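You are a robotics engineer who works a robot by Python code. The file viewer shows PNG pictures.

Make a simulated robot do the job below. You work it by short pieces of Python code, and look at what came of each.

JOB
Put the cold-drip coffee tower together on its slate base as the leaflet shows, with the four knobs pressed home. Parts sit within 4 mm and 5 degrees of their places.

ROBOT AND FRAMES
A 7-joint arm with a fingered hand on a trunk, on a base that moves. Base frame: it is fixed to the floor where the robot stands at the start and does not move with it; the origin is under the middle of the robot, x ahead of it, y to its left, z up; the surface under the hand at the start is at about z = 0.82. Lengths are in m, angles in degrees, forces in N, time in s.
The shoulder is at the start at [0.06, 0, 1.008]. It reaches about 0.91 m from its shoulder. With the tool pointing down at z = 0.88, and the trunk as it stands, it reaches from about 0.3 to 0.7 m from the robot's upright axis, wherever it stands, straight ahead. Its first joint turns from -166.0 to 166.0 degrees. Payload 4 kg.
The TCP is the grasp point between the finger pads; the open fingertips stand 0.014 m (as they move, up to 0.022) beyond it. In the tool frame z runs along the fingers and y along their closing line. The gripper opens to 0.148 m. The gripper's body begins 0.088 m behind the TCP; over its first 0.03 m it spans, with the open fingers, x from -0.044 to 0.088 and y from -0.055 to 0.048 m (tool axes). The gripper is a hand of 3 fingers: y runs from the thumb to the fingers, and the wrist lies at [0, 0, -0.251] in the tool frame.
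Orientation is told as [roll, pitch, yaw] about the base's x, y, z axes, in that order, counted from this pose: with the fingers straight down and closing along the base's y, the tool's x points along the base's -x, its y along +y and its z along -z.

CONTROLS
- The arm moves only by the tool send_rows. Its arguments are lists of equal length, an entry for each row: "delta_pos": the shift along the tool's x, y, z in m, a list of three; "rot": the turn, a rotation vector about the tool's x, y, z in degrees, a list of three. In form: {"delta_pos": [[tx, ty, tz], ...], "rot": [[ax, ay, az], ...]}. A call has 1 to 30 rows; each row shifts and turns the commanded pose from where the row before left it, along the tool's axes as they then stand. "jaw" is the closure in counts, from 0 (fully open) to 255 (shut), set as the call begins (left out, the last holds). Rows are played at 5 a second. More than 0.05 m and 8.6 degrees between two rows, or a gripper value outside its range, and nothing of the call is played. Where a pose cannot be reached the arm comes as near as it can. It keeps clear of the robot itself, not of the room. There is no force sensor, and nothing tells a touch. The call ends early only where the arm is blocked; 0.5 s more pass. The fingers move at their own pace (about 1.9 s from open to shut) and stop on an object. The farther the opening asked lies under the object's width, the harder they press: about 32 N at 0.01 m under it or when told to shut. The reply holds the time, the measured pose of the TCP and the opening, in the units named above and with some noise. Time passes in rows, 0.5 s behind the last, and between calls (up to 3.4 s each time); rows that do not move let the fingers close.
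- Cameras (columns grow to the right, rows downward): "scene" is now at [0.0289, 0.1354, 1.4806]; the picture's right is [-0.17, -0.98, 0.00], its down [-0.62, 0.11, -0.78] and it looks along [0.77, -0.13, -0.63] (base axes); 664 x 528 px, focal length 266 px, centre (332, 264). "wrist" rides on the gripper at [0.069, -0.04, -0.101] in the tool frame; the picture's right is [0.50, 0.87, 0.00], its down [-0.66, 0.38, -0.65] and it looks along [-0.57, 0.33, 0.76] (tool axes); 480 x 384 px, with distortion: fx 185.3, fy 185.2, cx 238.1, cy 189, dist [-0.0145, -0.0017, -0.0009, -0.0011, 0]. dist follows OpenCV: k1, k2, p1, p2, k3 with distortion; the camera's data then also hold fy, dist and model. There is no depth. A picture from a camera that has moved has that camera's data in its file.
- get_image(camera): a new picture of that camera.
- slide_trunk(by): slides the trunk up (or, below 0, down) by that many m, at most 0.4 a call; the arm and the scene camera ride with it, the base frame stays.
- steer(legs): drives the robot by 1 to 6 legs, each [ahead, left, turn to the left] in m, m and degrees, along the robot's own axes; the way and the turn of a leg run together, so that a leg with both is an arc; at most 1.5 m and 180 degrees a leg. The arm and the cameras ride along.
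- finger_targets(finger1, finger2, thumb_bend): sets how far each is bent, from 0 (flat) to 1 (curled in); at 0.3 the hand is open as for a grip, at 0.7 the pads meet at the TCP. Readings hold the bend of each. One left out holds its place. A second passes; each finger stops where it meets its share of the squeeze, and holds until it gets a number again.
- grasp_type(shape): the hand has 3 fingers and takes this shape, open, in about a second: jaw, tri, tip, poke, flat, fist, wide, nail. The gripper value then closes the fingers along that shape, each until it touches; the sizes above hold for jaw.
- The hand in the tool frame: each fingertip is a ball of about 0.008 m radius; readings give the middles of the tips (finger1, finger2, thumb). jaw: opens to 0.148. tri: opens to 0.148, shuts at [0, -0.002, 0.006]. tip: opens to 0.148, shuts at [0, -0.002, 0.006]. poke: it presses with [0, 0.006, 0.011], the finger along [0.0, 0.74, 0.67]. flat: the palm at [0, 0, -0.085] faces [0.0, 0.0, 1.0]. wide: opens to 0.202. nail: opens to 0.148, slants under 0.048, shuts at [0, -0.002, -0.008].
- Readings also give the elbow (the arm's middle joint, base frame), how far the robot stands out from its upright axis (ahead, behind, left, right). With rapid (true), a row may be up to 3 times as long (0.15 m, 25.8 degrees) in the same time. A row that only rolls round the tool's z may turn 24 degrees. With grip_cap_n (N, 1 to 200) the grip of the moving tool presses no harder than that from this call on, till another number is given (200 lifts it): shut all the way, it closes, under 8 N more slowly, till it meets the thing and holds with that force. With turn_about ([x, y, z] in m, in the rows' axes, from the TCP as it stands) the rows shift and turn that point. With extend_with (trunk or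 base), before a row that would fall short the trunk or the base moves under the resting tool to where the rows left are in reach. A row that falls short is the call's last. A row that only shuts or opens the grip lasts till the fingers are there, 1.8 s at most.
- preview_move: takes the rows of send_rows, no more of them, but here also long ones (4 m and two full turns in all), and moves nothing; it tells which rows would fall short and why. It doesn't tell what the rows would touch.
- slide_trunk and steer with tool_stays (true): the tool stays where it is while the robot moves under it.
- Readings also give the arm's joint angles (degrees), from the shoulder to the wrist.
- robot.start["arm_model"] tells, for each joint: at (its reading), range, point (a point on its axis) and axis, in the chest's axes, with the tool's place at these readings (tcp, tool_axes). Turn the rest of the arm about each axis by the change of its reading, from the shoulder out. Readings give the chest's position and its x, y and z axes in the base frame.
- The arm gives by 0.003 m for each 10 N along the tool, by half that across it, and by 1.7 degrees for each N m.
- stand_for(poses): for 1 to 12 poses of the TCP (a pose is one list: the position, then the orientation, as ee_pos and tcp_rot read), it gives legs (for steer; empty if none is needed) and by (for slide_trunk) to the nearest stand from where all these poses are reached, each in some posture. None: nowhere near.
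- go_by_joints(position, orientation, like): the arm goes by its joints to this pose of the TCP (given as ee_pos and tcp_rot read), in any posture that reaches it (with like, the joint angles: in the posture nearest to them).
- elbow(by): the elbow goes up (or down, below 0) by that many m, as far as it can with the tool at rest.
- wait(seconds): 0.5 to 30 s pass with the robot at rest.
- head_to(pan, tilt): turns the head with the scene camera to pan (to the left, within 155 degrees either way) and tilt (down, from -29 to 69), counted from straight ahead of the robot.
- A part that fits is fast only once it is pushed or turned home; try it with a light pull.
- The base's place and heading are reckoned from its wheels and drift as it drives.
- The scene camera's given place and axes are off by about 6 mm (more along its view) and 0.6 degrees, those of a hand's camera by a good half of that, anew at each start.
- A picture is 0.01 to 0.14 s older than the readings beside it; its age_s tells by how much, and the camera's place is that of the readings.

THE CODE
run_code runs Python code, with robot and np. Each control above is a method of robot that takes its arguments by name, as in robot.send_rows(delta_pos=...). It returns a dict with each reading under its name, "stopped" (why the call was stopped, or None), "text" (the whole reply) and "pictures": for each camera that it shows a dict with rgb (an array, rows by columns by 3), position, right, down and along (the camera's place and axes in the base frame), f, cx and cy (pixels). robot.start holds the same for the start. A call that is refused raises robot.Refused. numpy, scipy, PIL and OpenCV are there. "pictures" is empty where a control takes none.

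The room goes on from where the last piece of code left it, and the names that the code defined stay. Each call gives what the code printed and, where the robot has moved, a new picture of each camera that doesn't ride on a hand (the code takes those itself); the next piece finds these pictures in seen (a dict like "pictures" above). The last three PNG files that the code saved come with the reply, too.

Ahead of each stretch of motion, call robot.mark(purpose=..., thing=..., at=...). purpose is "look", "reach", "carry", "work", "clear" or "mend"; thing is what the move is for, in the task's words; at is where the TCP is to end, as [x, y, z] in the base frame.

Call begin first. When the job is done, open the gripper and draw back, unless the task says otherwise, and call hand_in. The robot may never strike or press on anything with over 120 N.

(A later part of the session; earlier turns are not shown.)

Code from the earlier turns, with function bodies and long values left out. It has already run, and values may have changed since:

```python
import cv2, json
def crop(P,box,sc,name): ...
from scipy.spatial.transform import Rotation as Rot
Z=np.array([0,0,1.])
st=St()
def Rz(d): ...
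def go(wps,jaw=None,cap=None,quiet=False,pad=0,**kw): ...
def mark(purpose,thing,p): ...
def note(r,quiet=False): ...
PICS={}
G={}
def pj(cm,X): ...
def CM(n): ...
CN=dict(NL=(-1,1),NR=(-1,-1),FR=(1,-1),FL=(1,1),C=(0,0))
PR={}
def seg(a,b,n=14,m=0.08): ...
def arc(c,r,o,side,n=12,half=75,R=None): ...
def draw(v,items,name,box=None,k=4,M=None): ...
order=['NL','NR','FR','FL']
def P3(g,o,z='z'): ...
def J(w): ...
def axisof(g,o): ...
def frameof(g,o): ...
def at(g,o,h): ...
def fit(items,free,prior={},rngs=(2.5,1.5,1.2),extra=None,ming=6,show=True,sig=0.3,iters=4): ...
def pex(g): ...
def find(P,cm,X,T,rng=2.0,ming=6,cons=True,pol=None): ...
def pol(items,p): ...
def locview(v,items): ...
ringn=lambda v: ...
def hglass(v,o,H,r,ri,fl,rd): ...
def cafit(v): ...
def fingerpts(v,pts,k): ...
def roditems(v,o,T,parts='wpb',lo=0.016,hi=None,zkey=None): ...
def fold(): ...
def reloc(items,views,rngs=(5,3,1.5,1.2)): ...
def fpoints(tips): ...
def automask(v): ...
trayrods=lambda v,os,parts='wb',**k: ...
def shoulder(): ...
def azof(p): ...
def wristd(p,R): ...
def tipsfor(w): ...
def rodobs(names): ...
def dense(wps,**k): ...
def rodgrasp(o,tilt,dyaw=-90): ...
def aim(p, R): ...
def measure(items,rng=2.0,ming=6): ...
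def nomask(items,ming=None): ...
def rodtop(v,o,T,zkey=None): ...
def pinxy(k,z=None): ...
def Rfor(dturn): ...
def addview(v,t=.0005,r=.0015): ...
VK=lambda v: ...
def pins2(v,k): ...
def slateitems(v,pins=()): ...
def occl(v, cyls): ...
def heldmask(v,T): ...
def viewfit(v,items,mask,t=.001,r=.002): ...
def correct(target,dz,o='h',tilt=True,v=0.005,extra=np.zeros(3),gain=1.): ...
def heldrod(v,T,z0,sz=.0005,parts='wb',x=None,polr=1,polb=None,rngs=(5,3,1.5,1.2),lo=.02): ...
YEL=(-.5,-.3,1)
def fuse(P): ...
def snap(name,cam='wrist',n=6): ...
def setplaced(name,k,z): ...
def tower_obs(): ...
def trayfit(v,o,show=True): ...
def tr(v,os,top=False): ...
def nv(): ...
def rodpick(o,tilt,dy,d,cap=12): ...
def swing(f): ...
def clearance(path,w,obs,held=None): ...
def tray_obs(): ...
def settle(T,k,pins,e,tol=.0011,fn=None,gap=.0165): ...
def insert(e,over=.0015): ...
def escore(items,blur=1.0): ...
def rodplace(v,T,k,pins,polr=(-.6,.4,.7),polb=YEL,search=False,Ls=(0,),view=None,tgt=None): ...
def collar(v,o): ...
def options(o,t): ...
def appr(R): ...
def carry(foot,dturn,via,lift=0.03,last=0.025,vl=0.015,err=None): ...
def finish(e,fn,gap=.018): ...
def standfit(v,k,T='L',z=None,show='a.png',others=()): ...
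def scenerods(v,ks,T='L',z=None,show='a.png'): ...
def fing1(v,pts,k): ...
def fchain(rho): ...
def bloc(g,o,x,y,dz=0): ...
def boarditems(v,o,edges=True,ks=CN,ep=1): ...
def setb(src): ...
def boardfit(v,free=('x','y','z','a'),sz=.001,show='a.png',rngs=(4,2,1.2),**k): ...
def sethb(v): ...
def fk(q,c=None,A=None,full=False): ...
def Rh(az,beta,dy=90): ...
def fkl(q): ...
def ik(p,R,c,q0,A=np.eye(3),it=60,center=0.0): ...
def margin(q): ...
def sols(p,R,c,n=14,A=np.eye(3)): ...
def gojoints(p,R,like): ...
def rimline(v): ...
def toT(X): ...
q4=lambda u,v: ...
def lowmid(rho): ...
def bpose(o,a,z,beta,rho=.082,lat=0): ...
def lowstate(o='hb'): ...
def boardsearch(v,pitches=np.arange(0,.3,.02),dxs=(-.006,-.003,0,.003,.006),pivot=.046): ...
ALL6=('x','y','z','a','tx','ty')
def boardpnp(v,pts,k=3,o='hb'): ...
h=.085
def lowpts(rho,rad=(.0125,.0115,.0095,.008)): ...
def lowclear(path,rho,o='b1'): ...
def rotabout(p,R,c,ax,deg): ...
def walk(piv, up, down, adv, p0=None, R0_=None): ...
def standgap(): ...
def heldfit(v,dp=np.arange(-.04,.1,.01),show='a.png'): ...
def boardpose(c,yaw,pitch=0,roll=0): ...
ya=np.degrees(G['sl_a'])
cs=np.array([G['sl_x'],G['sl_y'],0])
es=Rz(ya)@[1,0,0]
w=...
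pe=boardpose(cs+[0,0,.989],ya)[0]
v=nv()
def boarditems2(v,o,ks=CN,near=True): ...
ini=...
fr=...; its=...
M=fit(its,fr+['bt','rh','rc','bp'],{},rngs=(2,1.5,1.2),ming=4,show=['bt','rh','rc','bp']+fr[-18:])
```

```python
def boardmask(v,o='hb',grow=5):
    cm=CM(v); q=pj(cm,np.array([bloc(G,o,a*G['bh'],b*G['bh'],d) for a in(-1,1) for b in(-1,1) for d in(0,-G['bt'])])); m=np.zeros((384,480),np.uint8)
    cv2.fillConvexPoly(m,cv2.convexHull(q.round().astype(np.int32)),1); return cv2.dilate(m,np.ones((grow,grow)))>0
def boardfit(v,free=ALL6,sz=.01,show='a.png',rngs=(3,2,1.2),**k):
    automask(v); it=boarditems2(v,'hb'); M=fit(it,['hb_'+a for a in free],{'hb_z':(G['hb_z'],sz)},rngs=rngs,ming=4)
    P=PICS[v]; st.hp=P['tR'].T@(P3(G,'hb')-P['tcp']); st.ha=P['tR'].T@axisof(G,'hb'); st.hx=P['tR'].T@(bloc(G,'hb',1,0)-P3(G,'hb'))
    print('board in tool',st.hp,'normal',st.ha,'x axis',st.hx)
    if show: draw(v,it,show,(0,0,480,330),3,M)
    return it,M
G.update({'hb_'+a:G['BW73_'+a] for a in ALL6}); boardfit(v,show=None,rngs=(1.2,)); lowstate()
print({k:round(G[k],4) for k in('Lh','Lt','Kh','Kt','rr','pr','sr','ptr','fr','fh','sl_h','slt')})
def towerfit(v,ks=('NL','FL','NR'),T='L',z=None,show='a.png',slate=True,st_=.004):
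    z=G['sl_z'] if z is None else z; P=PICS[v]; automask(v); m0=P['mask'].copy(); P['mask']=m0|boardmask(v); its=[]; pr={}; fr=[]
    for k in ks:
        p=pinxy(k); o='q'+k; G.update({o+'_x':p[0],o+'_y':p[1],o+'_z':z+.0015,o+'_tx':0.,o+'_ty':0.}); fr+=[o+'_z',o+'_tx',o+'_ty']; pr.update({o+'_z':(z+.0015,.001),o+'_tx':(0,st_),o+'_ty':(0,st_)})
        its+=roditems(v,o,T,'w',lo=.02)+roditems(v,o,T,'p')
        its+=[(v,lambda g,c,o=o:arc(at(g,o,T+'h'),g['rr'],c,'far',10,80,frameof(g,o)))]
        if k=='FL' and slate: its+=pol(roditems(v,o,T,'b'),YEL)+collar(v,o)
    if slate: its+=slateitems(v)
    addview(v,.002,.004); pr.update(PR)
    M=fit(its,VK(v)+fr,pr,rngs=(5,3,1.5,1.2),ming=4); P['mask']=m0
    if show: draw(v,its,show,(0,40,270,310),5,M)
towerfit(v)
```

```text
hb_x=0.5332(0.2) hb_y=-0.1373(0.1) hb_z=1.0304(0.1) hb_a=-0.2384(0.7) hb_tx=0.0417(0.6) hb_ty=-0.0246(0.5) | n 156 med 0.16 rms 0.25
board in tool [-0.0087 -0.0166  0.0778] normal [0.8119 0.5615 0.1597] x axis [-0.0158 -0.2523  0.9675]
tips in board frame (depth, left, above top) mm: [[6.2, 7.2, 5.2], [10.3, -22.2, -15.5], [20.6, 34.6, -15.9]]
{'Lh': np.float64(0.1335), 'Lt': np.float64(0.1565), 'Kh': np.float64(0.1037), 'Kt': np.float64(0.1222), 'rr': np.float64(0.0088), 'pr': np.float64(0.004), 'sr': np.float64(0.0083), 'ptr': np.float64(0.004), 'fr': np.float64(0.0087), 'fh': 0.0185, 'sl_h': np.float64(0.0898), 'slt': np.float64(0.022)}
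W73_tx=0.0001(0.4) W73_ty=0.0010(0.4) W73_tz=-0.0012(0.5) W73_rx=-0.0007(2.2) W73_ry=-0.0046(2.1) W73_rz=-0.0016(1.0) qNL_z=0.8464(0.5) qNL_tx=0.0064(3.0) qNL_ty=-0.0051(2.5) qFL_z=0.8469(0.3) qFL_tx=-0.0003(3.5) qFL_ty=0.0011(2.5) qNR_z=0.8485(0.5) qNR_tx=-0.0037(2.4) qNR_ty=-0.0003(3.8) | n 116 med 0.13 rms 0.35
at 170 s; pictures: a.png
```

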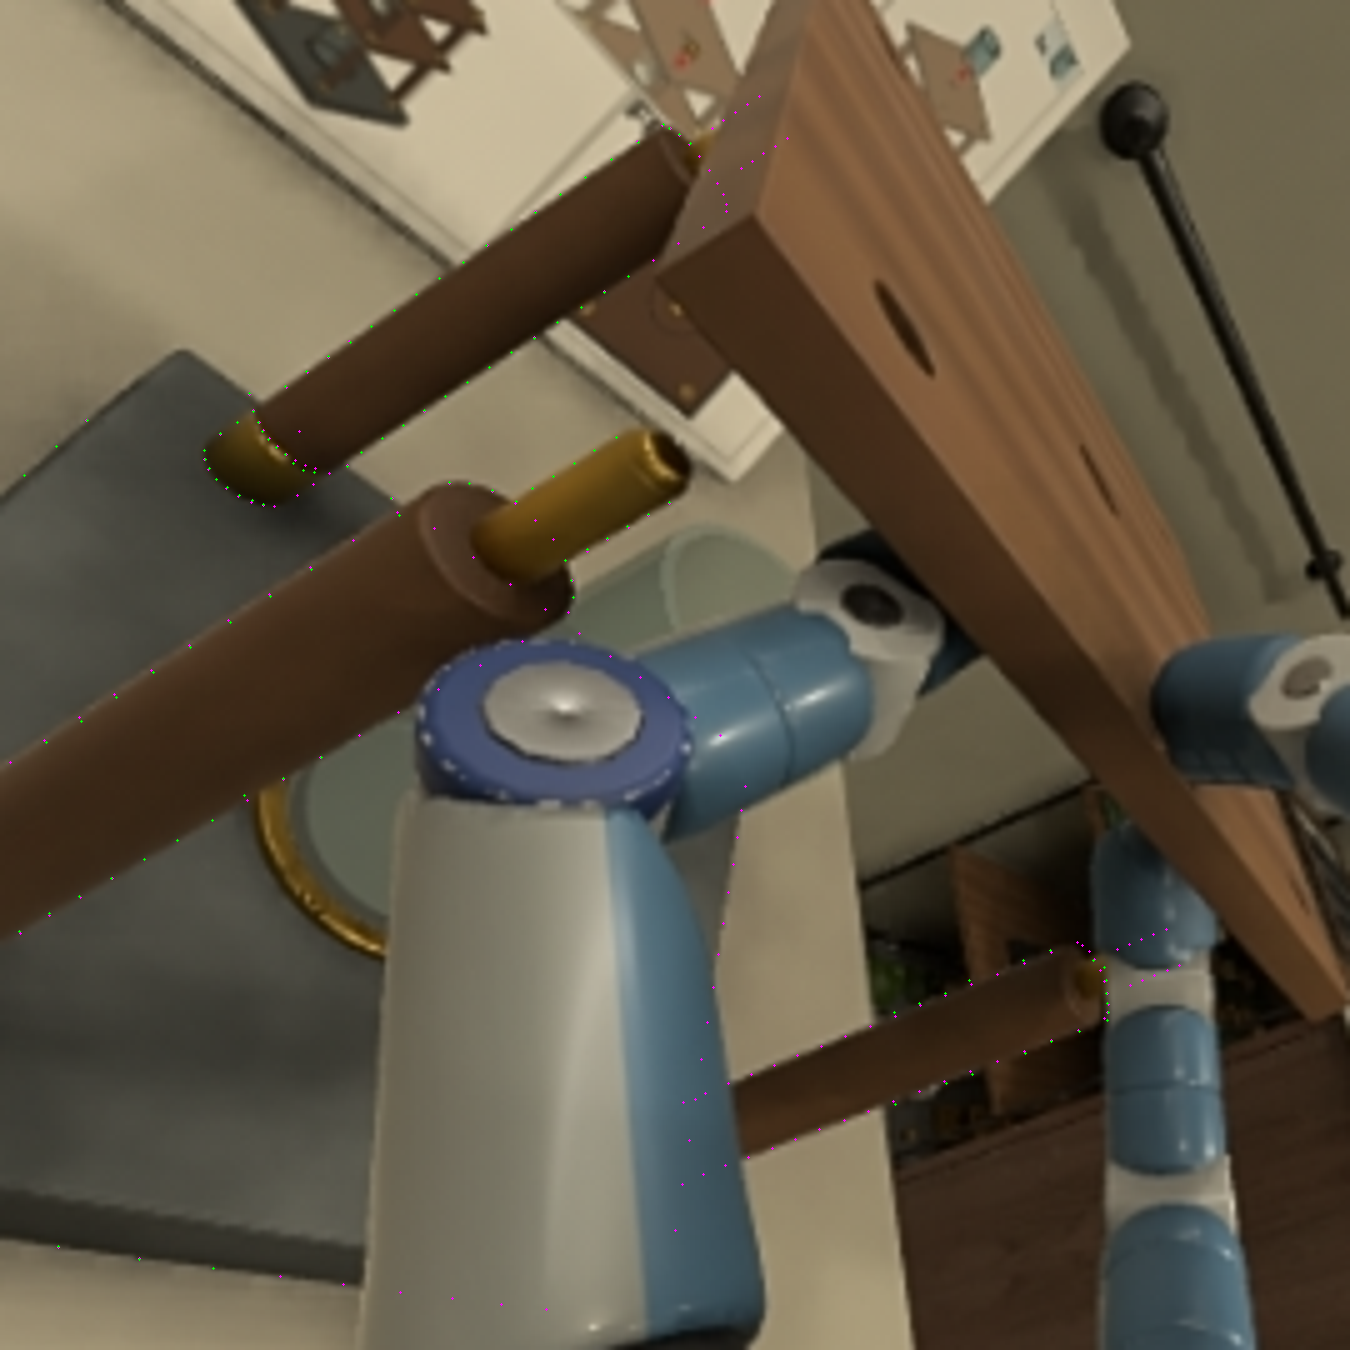

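```python
def boarderr(v,ks=('NL','FL','NR'),T='L',z=None,wt=.6):
    z=G['sl_z'] if z is None else z; P=PICS[v]
    D=Rot.from_rotvec([G[v+'_r'+a] for a in 'xyz']).as_matrix(); c=P['tcp']+D@(P3(G,'hb')-P['tcp'])+[G[v+'_t'+a] for a in 'xyz']
    F=D@frameof(G,'hb')@Rz(np.degrees(G['hb_a'])); st.bc,st.bF=c,F; tops={}
    for k in order:
        nom=np.r_[pinxy(k)[:2],z+.0015+G[T+'t']]; tops[k]=nom if k not in ks else nom+wt*(at(G,'q'+k,T+'t')-nom)
        hole=c+F@[CN[k][0]*.066,CN[k][1]*.066,-G['bt']]; print(k,'pin top - hole bottom mm',np.round((tops[k]-hole)*1e3,1))
    A=np.array([tops[k] for k in order]); m=A.mean(0); B=np.array([[CN[k][0],CN[k][1]] for k in order]); d=(A-m)[:,:2]
    yaw=np.degrees(np.arctan2((B[:,0]*d[:,1]-B[:,1]*d[:,0]).sum(),(B*d).sum())); st.tg=(m,yaw)
    print('board',c,'yaw %.2f'%np.degrees(np.arctan2(F[1,0],F[0,0])),'pitch down %.2f roll %.2f'%(-np.degrees(F[2,0]),np.degrees(F[2,1])),'| pins',m,'yaw %.2f'%yaw)
def boardto(dz,pitch=0,v=.005,off=(0,0)):
    m,yaw=st.tg; Fw=Rz(yaw)@Rot.from_euler('y',pitch,degrees=True).as_matrix(); D=Fw@st.bF.T; c=m+[off[0],off[1],dz+G['bt']]
    lever=st.mR@st.hp; return (st.p+(c-st.bc)-(D@lever-lever),D@st.R,v)
def boardplace(ks=('NL','FL','NR'),T='L',z=None,dp=np.arange(-.03,.03,.004),slate=True):
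    v=nv(); snap(v); sethb(v); automask(v)
    g0={k:G[k] for k in G if k.startswith('hb_')}; it=boarditems2(v,'hb'); best=None; a=G['hb_a']; e=np.array([np.cos(a),np.sin(a),0])
    for pt in dp:
        G.update(g0); X=P3(G,'hb')-Z*(.07*pt); G.update(hb_z=X[2],hb_tx=g0['hb_tx']+pt*e[0],hb_ty=g0['hb_ty']+pt*e[1]); s=escore(it,1.5)
        if best is None or s>best[0]: best=(s,{k:G[k] for k in g0})
    G.update(best[1]); it,M=boardfit(v,show=None,rngs=(2,1.5,1.2)); draw(v,it,'b.png',(110,10,290,255),5,M); lowstate(); towerfit(v,ks,T,z,slate=slate); boarderr(v,ks,T,z); return v
boarderr(v)
q=boardto(.006,pitch=-.4); print(q[0]-st.p)
go([q],w=1.5); print(st.r['fingertips'])
v=boardplace()
```

```text
NL pin top - hole bottom mm [ -0.3   1.9 -20.5]
NR pin top - hole bottom mm [ -1.    2.3 -17.4]
FR pin top - hole bottom mm [ -0.6   2.4 -12.9]
FL pin top - hole bottom mm [ -0.8   2.6 -14.7]
board [ 0.5332 -0.1365  1.0295] yaw -13.76 pitch down 2.39 roll 0.83 | pins [ 0.5322 -0.134   1.0036] yaw -13.75
[-0.0013  0.0026 -0.0143]
t 171.4 tcp [ 0.4593 -0.1089  1.0247] err mm [ 2.  -2.5  0.1] deg [-0.18  0.07  0.11] w 0.0229 J [-1.7, 63.2, -28.2, 113.8, 15.7, -87.5, 77.8] chest z 1.1492  
[[0.0005, 0.0024, 0.0011], [-0.033, 0.011, 0.0074], [-0.0004, -0.0366, 0.0062]]
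hb_x=0.5344(0.3) hb_y=-0.1352(0.1) hb_z=1.0201(0.1) hb_a=-0.2399(0.7) hb_tx=0.0144(0.5) hb_ty=-0.0048(0.5) | n 164 med 0.18 rms 0.27
board in tool [-0.0099 -0.0174  0.0773] normal [0.8078 0.5614 0.1798] x axis [-0.0319 -0.263   0.9643]
tips in board frame (depth, left, above top) mm: [[6.0, 5.4, 5.8], [10.9, -22.3, -15.3], [21.2, 34.5, -15.9]]
W74_tx=-0.0008(0.4) W74_ty=0.0010(0.4) W74_tz=-0.0001(0.6) W74_rx=-0.0004(2.4) W74_ry=-0.0011(2.5) W74_rz=-0.0022(1.0) qNL_z=0.8472(0.6) qNL_tx=0.0062(3.0) qNL_ty=-0.0038(2.7) qFL_z=0.8470(0.3) qFL_tx=-0.0010(3.6) qFL_ty=0.0025(2.6) qNR_z=0.8468(1.0) qNR_tx=-0.0016(2.3) qNR_ty=0.0016(3.8) | n 101 med 0.17 rms 0.34
NL pin top - hole bottom mm [-1.   0.  -7.9]
NR pin top - hole bottom mm [-1.3  0.4 -7.9]
FR pin top - hole bottom mm [-1.   0.7 -6.1]
FL pin top - hole bottom mm [-1.5  1.  -6.1]
board [ 0.5336 -0.1344  1.02  ] yaw -13.87 pitch down 0.80 roll 0.06 | pins [ 0.5322 -0.1339  1.0035] yaw -13.74
at 171 s; pictures: scene, b.png, a.png
```

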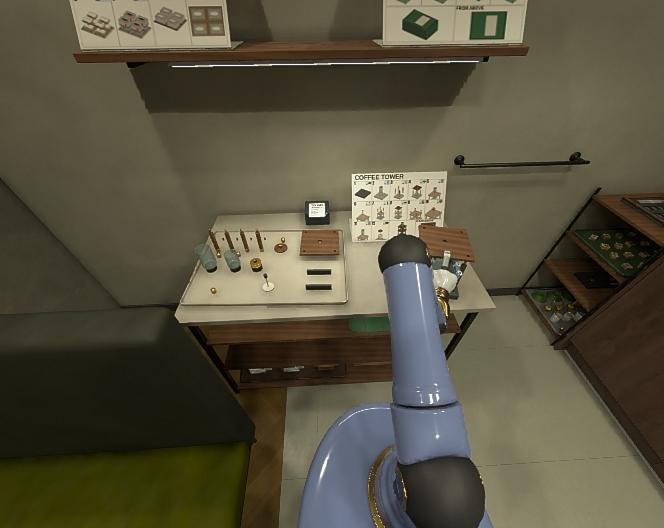

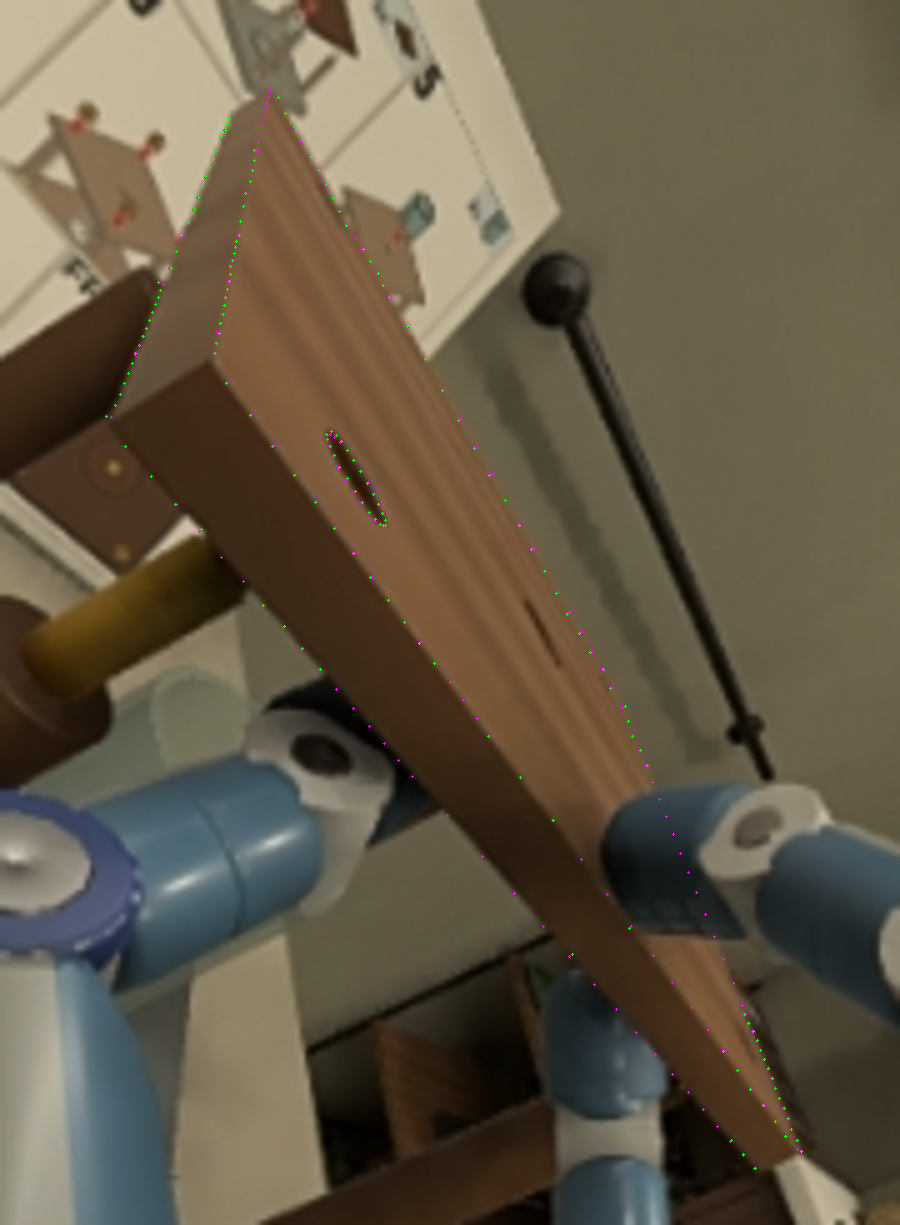

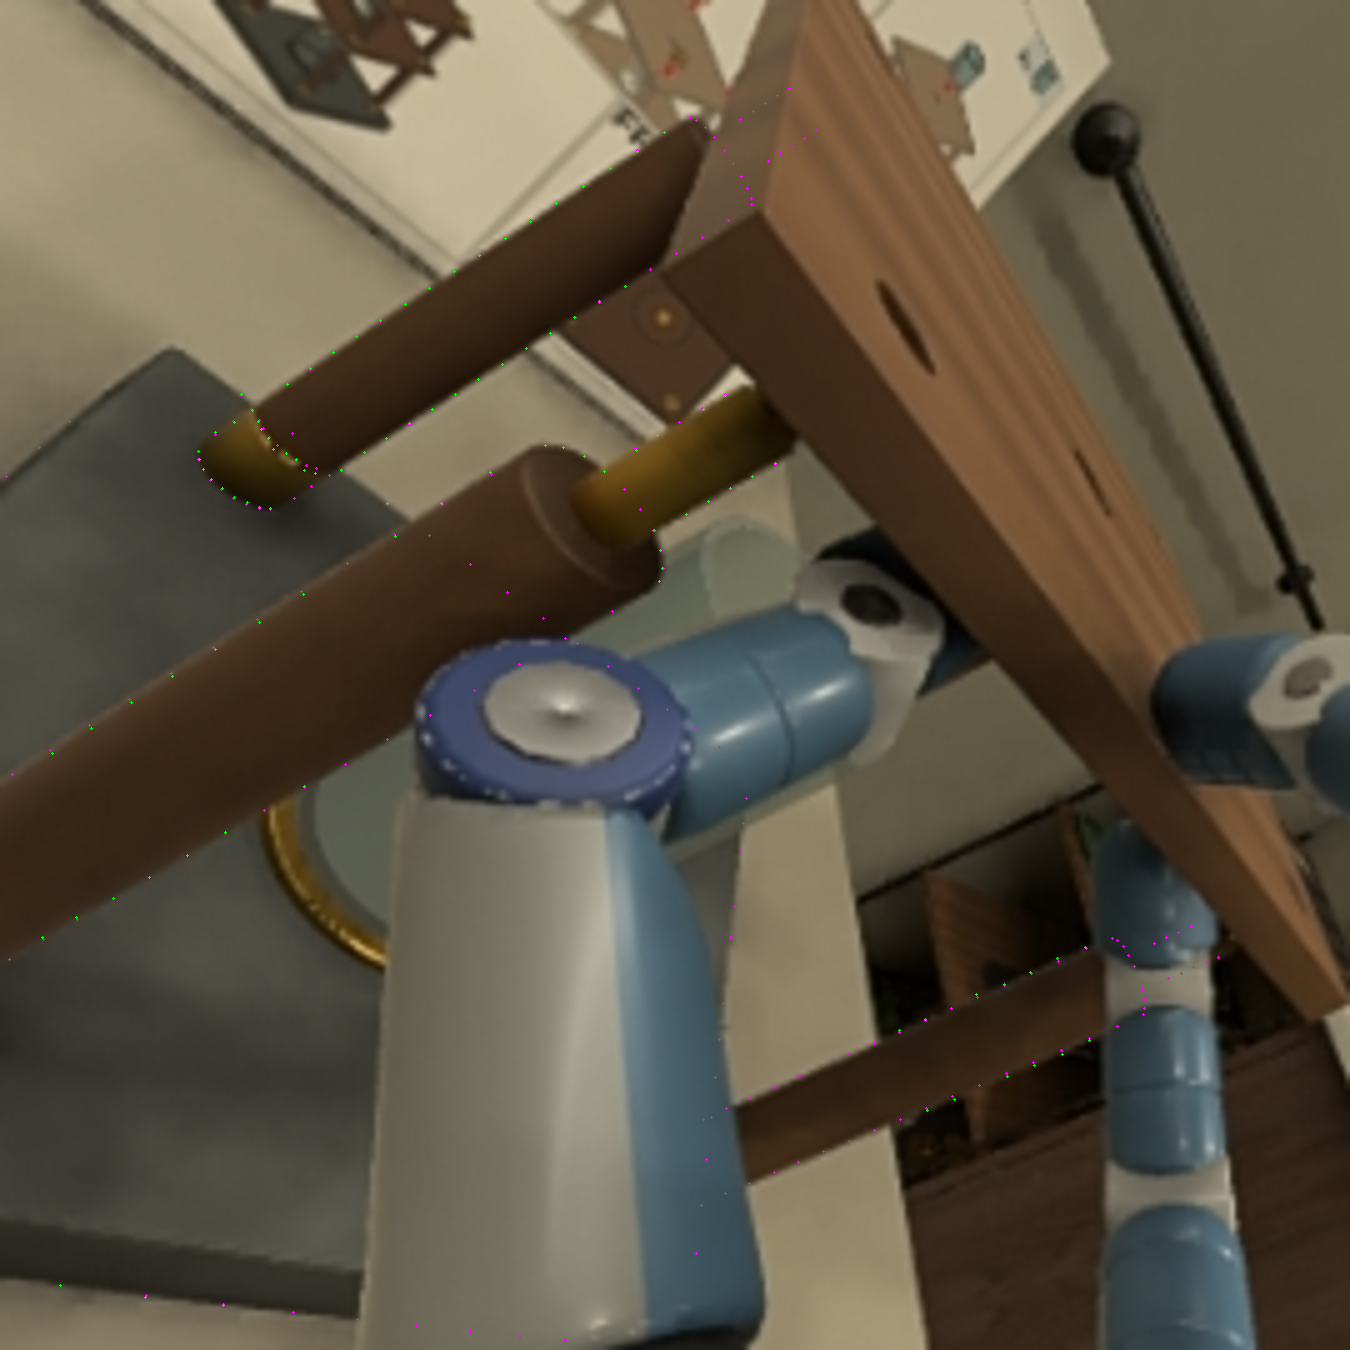

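```python
q1=boardto(.003,pitch=-.3,v=.004); q2=boardto(-.008,pitch=-.3,v=.004)
go([q1,q2],w=1.5,acc=1,blend=.001); print(st.r['fingertips'])
v=boardplace(dp=np.arange(-.1,.04,.004))
```

```text
t 172.7 tcp [ 0.4558 -0.1064  1.0081] err mm [-0.  -0.4  0. ] deg [ 0.29 -0.21  0.01] w 0.0229 J [-1.5, 66.8, -27.5, 112.1, 17.8, -90.0, 78.9] chest z 1.1489  
[[0.0005, 0.0024, 0.0011], [-0.033, 0.011, 0.0074], [-0.0004, -0.0366, 0.0062]]
hb_x=0.5312(0.3) hb_y=-0.1332(0.1) hb_z=1.0052(0.1) hb_a=-0.2400(0.7) hb_tx=-0.0150(0.5) hb_ty=-0.0040(0.5) | n 158 med 0.17 rms 0.28
board in tool [-0.0096 -0.0171  0.0774] normal [0.8086 0.5622 0.1735] x axis [-0.027  -0.2592  0.9654]
tips in board frame (depth, left, above top) mm: [[6.0, 5.4, 5.9], [10.7, -22.2, -15.3], [21.0, 34.5, -15.9]]
W75_tx=0.0007(0.3) W75_ty=0.0002(0.4) W75_tz=-0.0001(0.6) W75_rx=0.0012(2.2) W75_ry=0.0008(2.6) W75_rz=-0.0028(1.0) qNL_z=0.8479(0.6) qNL_tx=0.0038(3.1) qNL_ty=-0.0005(2.7) qFL_z=0.8468(0.3) qFL_tx=-0.0021(3.7) qFL_ty=0.0017(2.6) qNR_z=0.8468(1.0) qNR_tx=-0.0025(2.4) qNR_ty=0.0008(3.9) | n 97 med 0.20 rms 0.32
NL pin top - hole bottom mm [ 0.2 -0.9  8.9]
NR pin top - hole bottom mm [ 0.1 -0.9  9.4]
FR pin top - hole bottom mm [ 0.5 -0.5  7.7]
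FL pin top - hole bottom mm [-0.2 -0.2  6.6]
board [ 0.5318 -0.1333  1.005 ] yaw -13.91 pitch down -0.72 roll 0.48 | pins [ 0.5321 -0.1338  1.0035] yaw -13.74
at 173 s; pictures: scene, b.png, a.png
```

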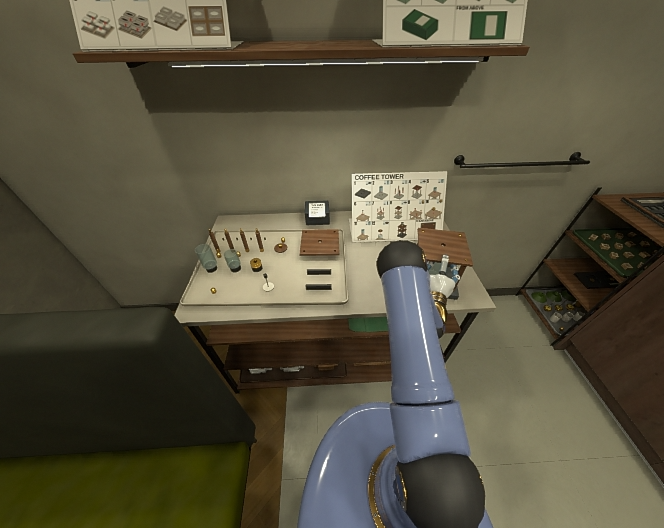

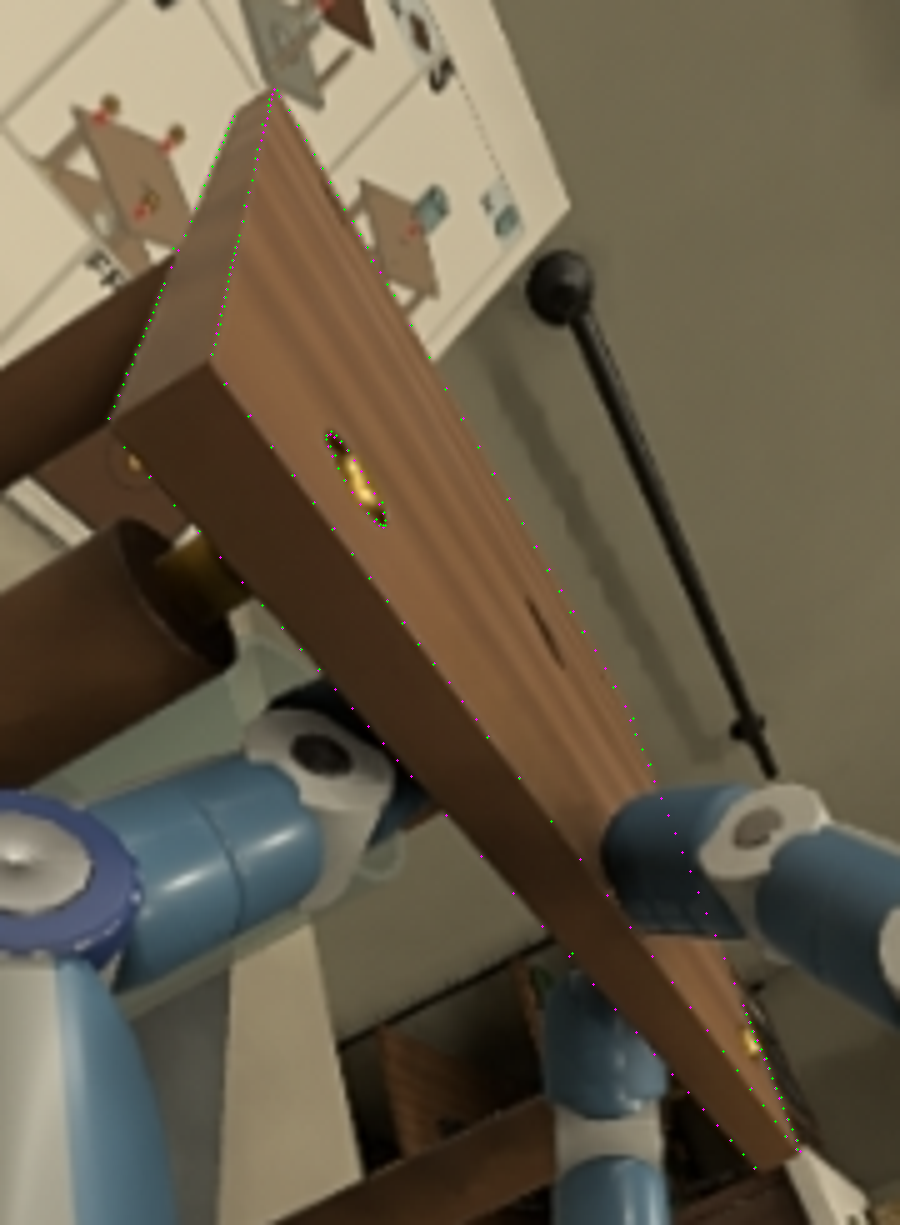

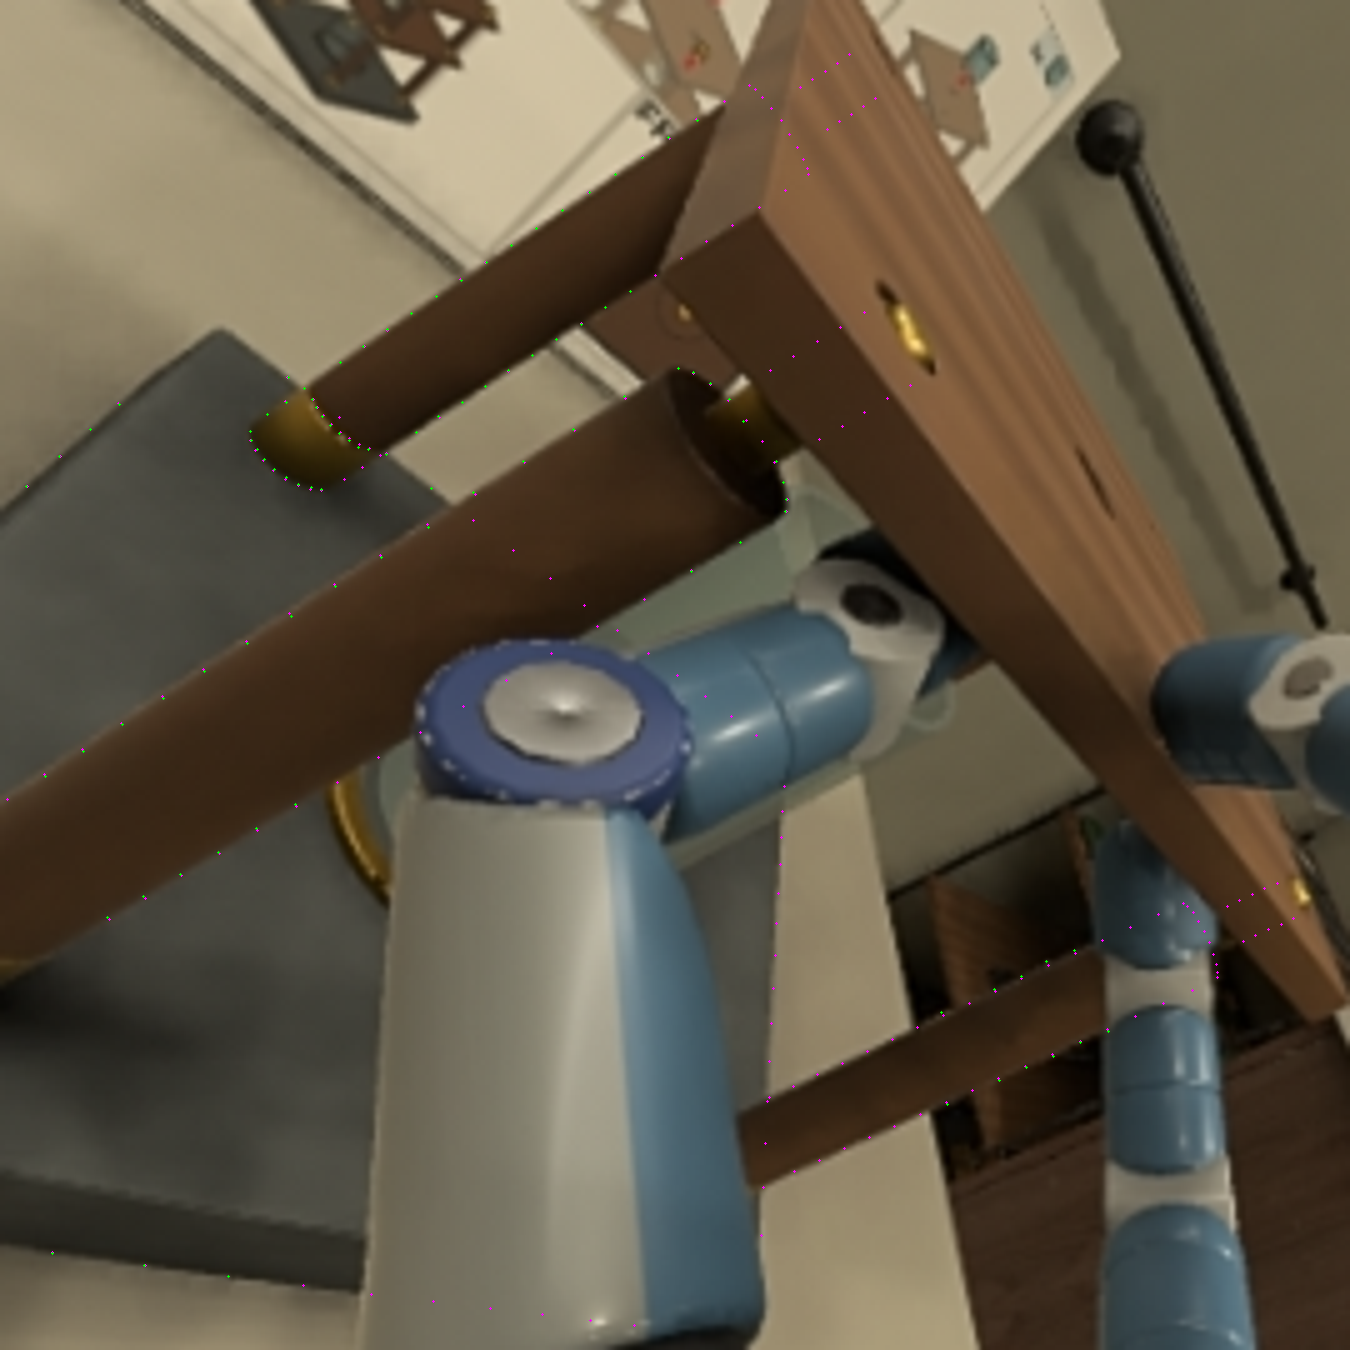

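```python
q=boardto(-.0228,pitch=0,v=.005)
go([q],w=1.5,acc=.6); print(st.r['fingertips'])
v=boardplace(dp=np.arange(-.06,.04,.004))
```

```text
t 174.0 tcp [ 0.4557 -0.1074  0.9938] err mm [-0.4 -0.6 -0.6] deg [ 0.26 -0.61 -0.08] w 0.023 J [-0.9, 68.8, -27.2, 110.8, 17.9, -90.5, 78.7] chest z 1.149  
[[0.0005, 0.0024, 0.0011], [-0.033, 0.011, 0.0074], [-0.0004, -0.0366, 0.0062]]
hb_x=0.5311(0.4) hb_y=-0.1338(0.1) hb_z=0.9910(0.1) hb_a=-0.2351(0.7) hb_tx=-0.0069(0.6) hb_ty=0.0004(0.6) | n 139 med 0.16 rms 0.27
board in tool [-0.0091 -0.0167  0.077 ] normal [0.8082 0.5627 0.1738] x axis [-0.0264 -0.2603  0.9652]
tips in board frame (depth, left, above top) mm: [[6.5, 5.5, 5.3], [11.3, -22.1, -15.8], [21.6, 34.6, -16.5]]
W76_tx=0.0005(0.3) W76_ty=0.0005(0.3) W76_tz=0.0013(0.5) W76_rx=-0.0007(2.2) W76_ry=0.0050(2.6) W76_rz=-0.0029(0.9) qNL_z=0.8468(1.0) qNL_tx=0.0031(3.0) qNL_ty=0.0013(2.5) qFL_z=0.8468(0.2) qFL_tx=-0.0010(3.7) qFL_ty=0.0025(2.5) qNR_z=0.8468(1.0) qNR_tx=-0.0081(2.5) qNR_ty=-0.0023(3.9) | n 87 med 0.14 rms 0.30
NL pin top - hole bottom mm [ 1.  -0.2 21.2]
NR pin top - hole bottom mm [-0.2 -0.5 21.1]
FR pin top - hole bottom mm [ 0.5 -0.4 20.8]
FL pin top - hole bottom mm [ 0.6 -0.2 20.9]
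board [ 0.5315 -0.1335  0.9919] yaw -13.64 pitch down -0.12 roll -0.04 | pins [ 0.532  -0.1339  1.0034] yaw -13.74
at 174 s; pictures: scene, b.png, a.png
```

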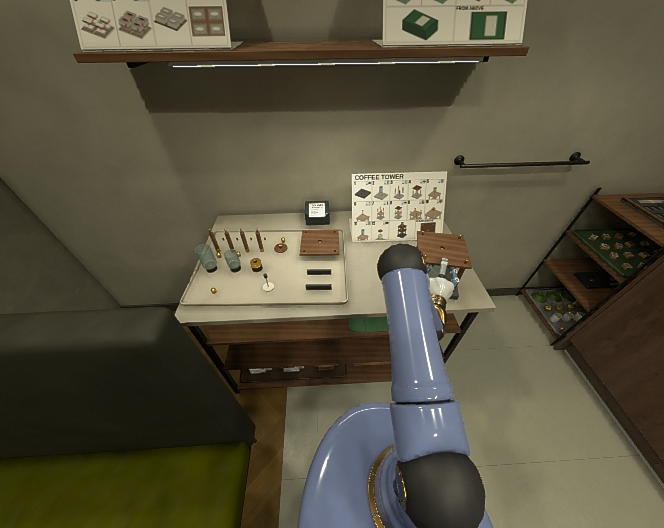

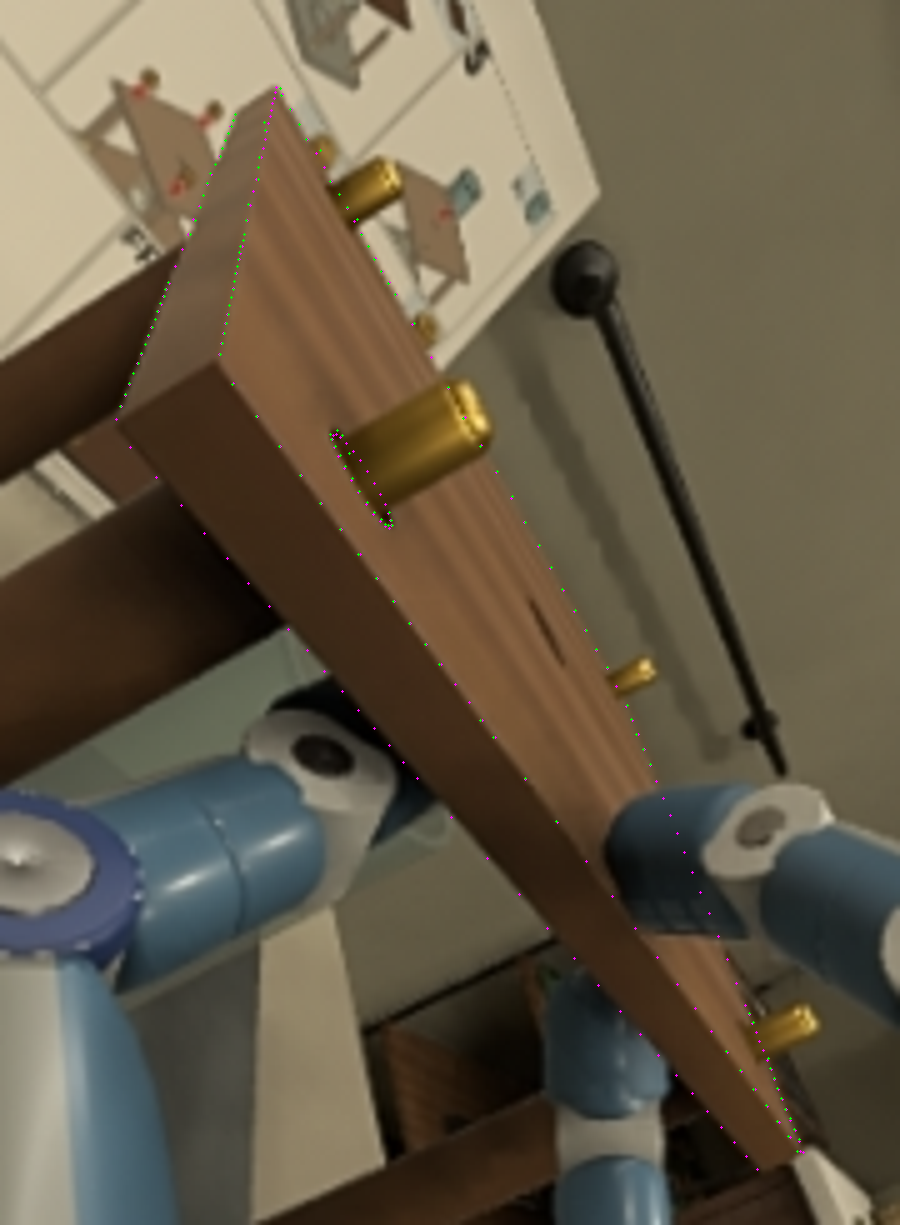

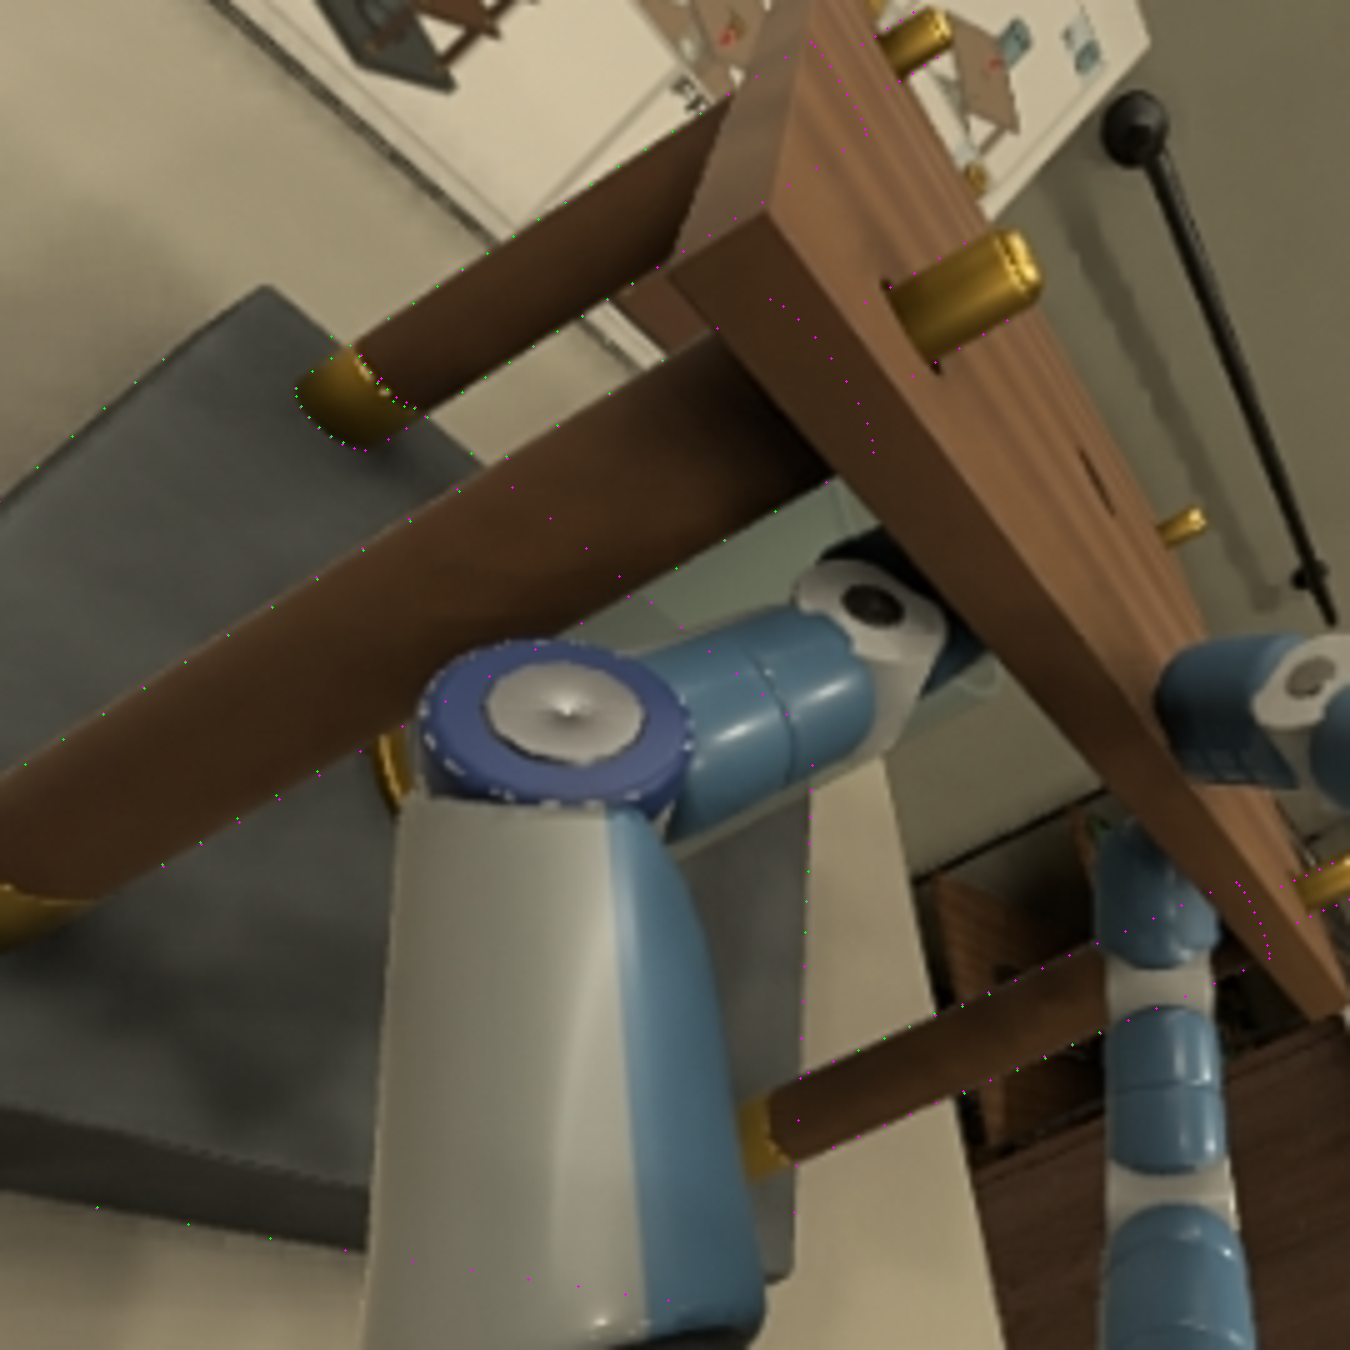

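```python
pb=st.p-.065*es+[0,-.003,-.002]; mark('clear','first board',pb)
r=robot.finger_targets(finger1=.55,finger2=.5,thumb_bend=.515); note(r); print(r['fingertips'])
go([(st.p-.012*es+[0,-.002,-.0025],None,.008),(pb,None,.025)],blend=.004); print(st.r['fingertips'])
v=nv(); snap(v)
G.update(hb_x=.532,hb_y=-.1338,hb_z=.9905,hb_a=G['sl_a'],hb_tx=0.,hb_ty=0.)
it,M=boardfit(v,show=None,rngs=(3,1.5,1.2)); draw(v,it,'b.png',(60,10,330,300),4,M); towerfit(v); boarderr(v)
```

```text
t 175.3 tcp [ 0.4567 -0.1077  0.9923] err mm [ 0.5 -0.9 -2.1] deg [ 0.25 -0.12 -0.14] w 0.053 J [-1.0, 68.7, -27.2, 111.0, 17.6, -90.1, 78.6] chest z 1.1489  
[[0.0311, 0.0173, 0.0052], [-0.0395, 0.0219, 0.0063], [-0.0008, -0.0424, 0.0055]]
t 177.0 tcp [ 0.3938 -0.0955  0.9922] err mm [ 0.8 -1.1 -0.2] deg [ 0.36 -0.09 -0.06] w 0.0532 J [-0.9, 67.8, -26.6, 122.9, 17.7, -100.9, 81.3] chest z 1.1489  
[[0.0311, 0.0173, 0.0052], [-0.0389, 0.0233, 0.006], [-0.0008, -0.0424, 0.0055]]
hb_x=0.5341(0.8) hb_y=-0.1346(0.3) hb_z=0.9907(0.1) hb_a=-0.2215(1.4) hb_tx=-0.0027(0.8) hb_ty=-0.0017(0.7) | n 129 med 0.13 rms 0.34
board in tool [-0.0078 -0.0349  0.1418] normal [0.8061 0.567  0.1696] x axis [-0.0142 -0.2679  0.9633]
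W77_tx=0.0003(0.3) W77_ty=0.0007(0.3) W77_tz=0.0000(0.4) W77_rx=-0.0001(1.6) W77_ry=0.0013(1.7) W77_rz=0.0010(1.1) qNL_z=0.8468(1.0) qNL_tx=-0.0037(3.6) qNL_ty=0.0054(2.4) qFL_z=0.8466(0.2) qFL_tx=0.0000(3.7) qFL_ty=0.0018(2.3) qNR_z=0.8468(1.0) qNR_tx=-0.0001(2.8) qNR_ty=0.0011(3.6) | n 119 med 0.12 rms 0.26
NL pin top - hole bottom mm [-1.3  1.3 22.3]
NR pin top - hole bottom mm [-3.3  1.4 22.6]
FR pin top - hole bottom mm [-3.9 -1.1 22.5]
FL pin top - hole bottom mm [-1.5 -1.5 22. ]
board [ 0.5345 -0.1337  0.9905] yaw -12.63 pitch down -0.06 roll 0.11 | pins [ 0.5321 -0.1337  1.0033] yaw -13.69
at 177 s; pictures: scene, b.png, a.png
```

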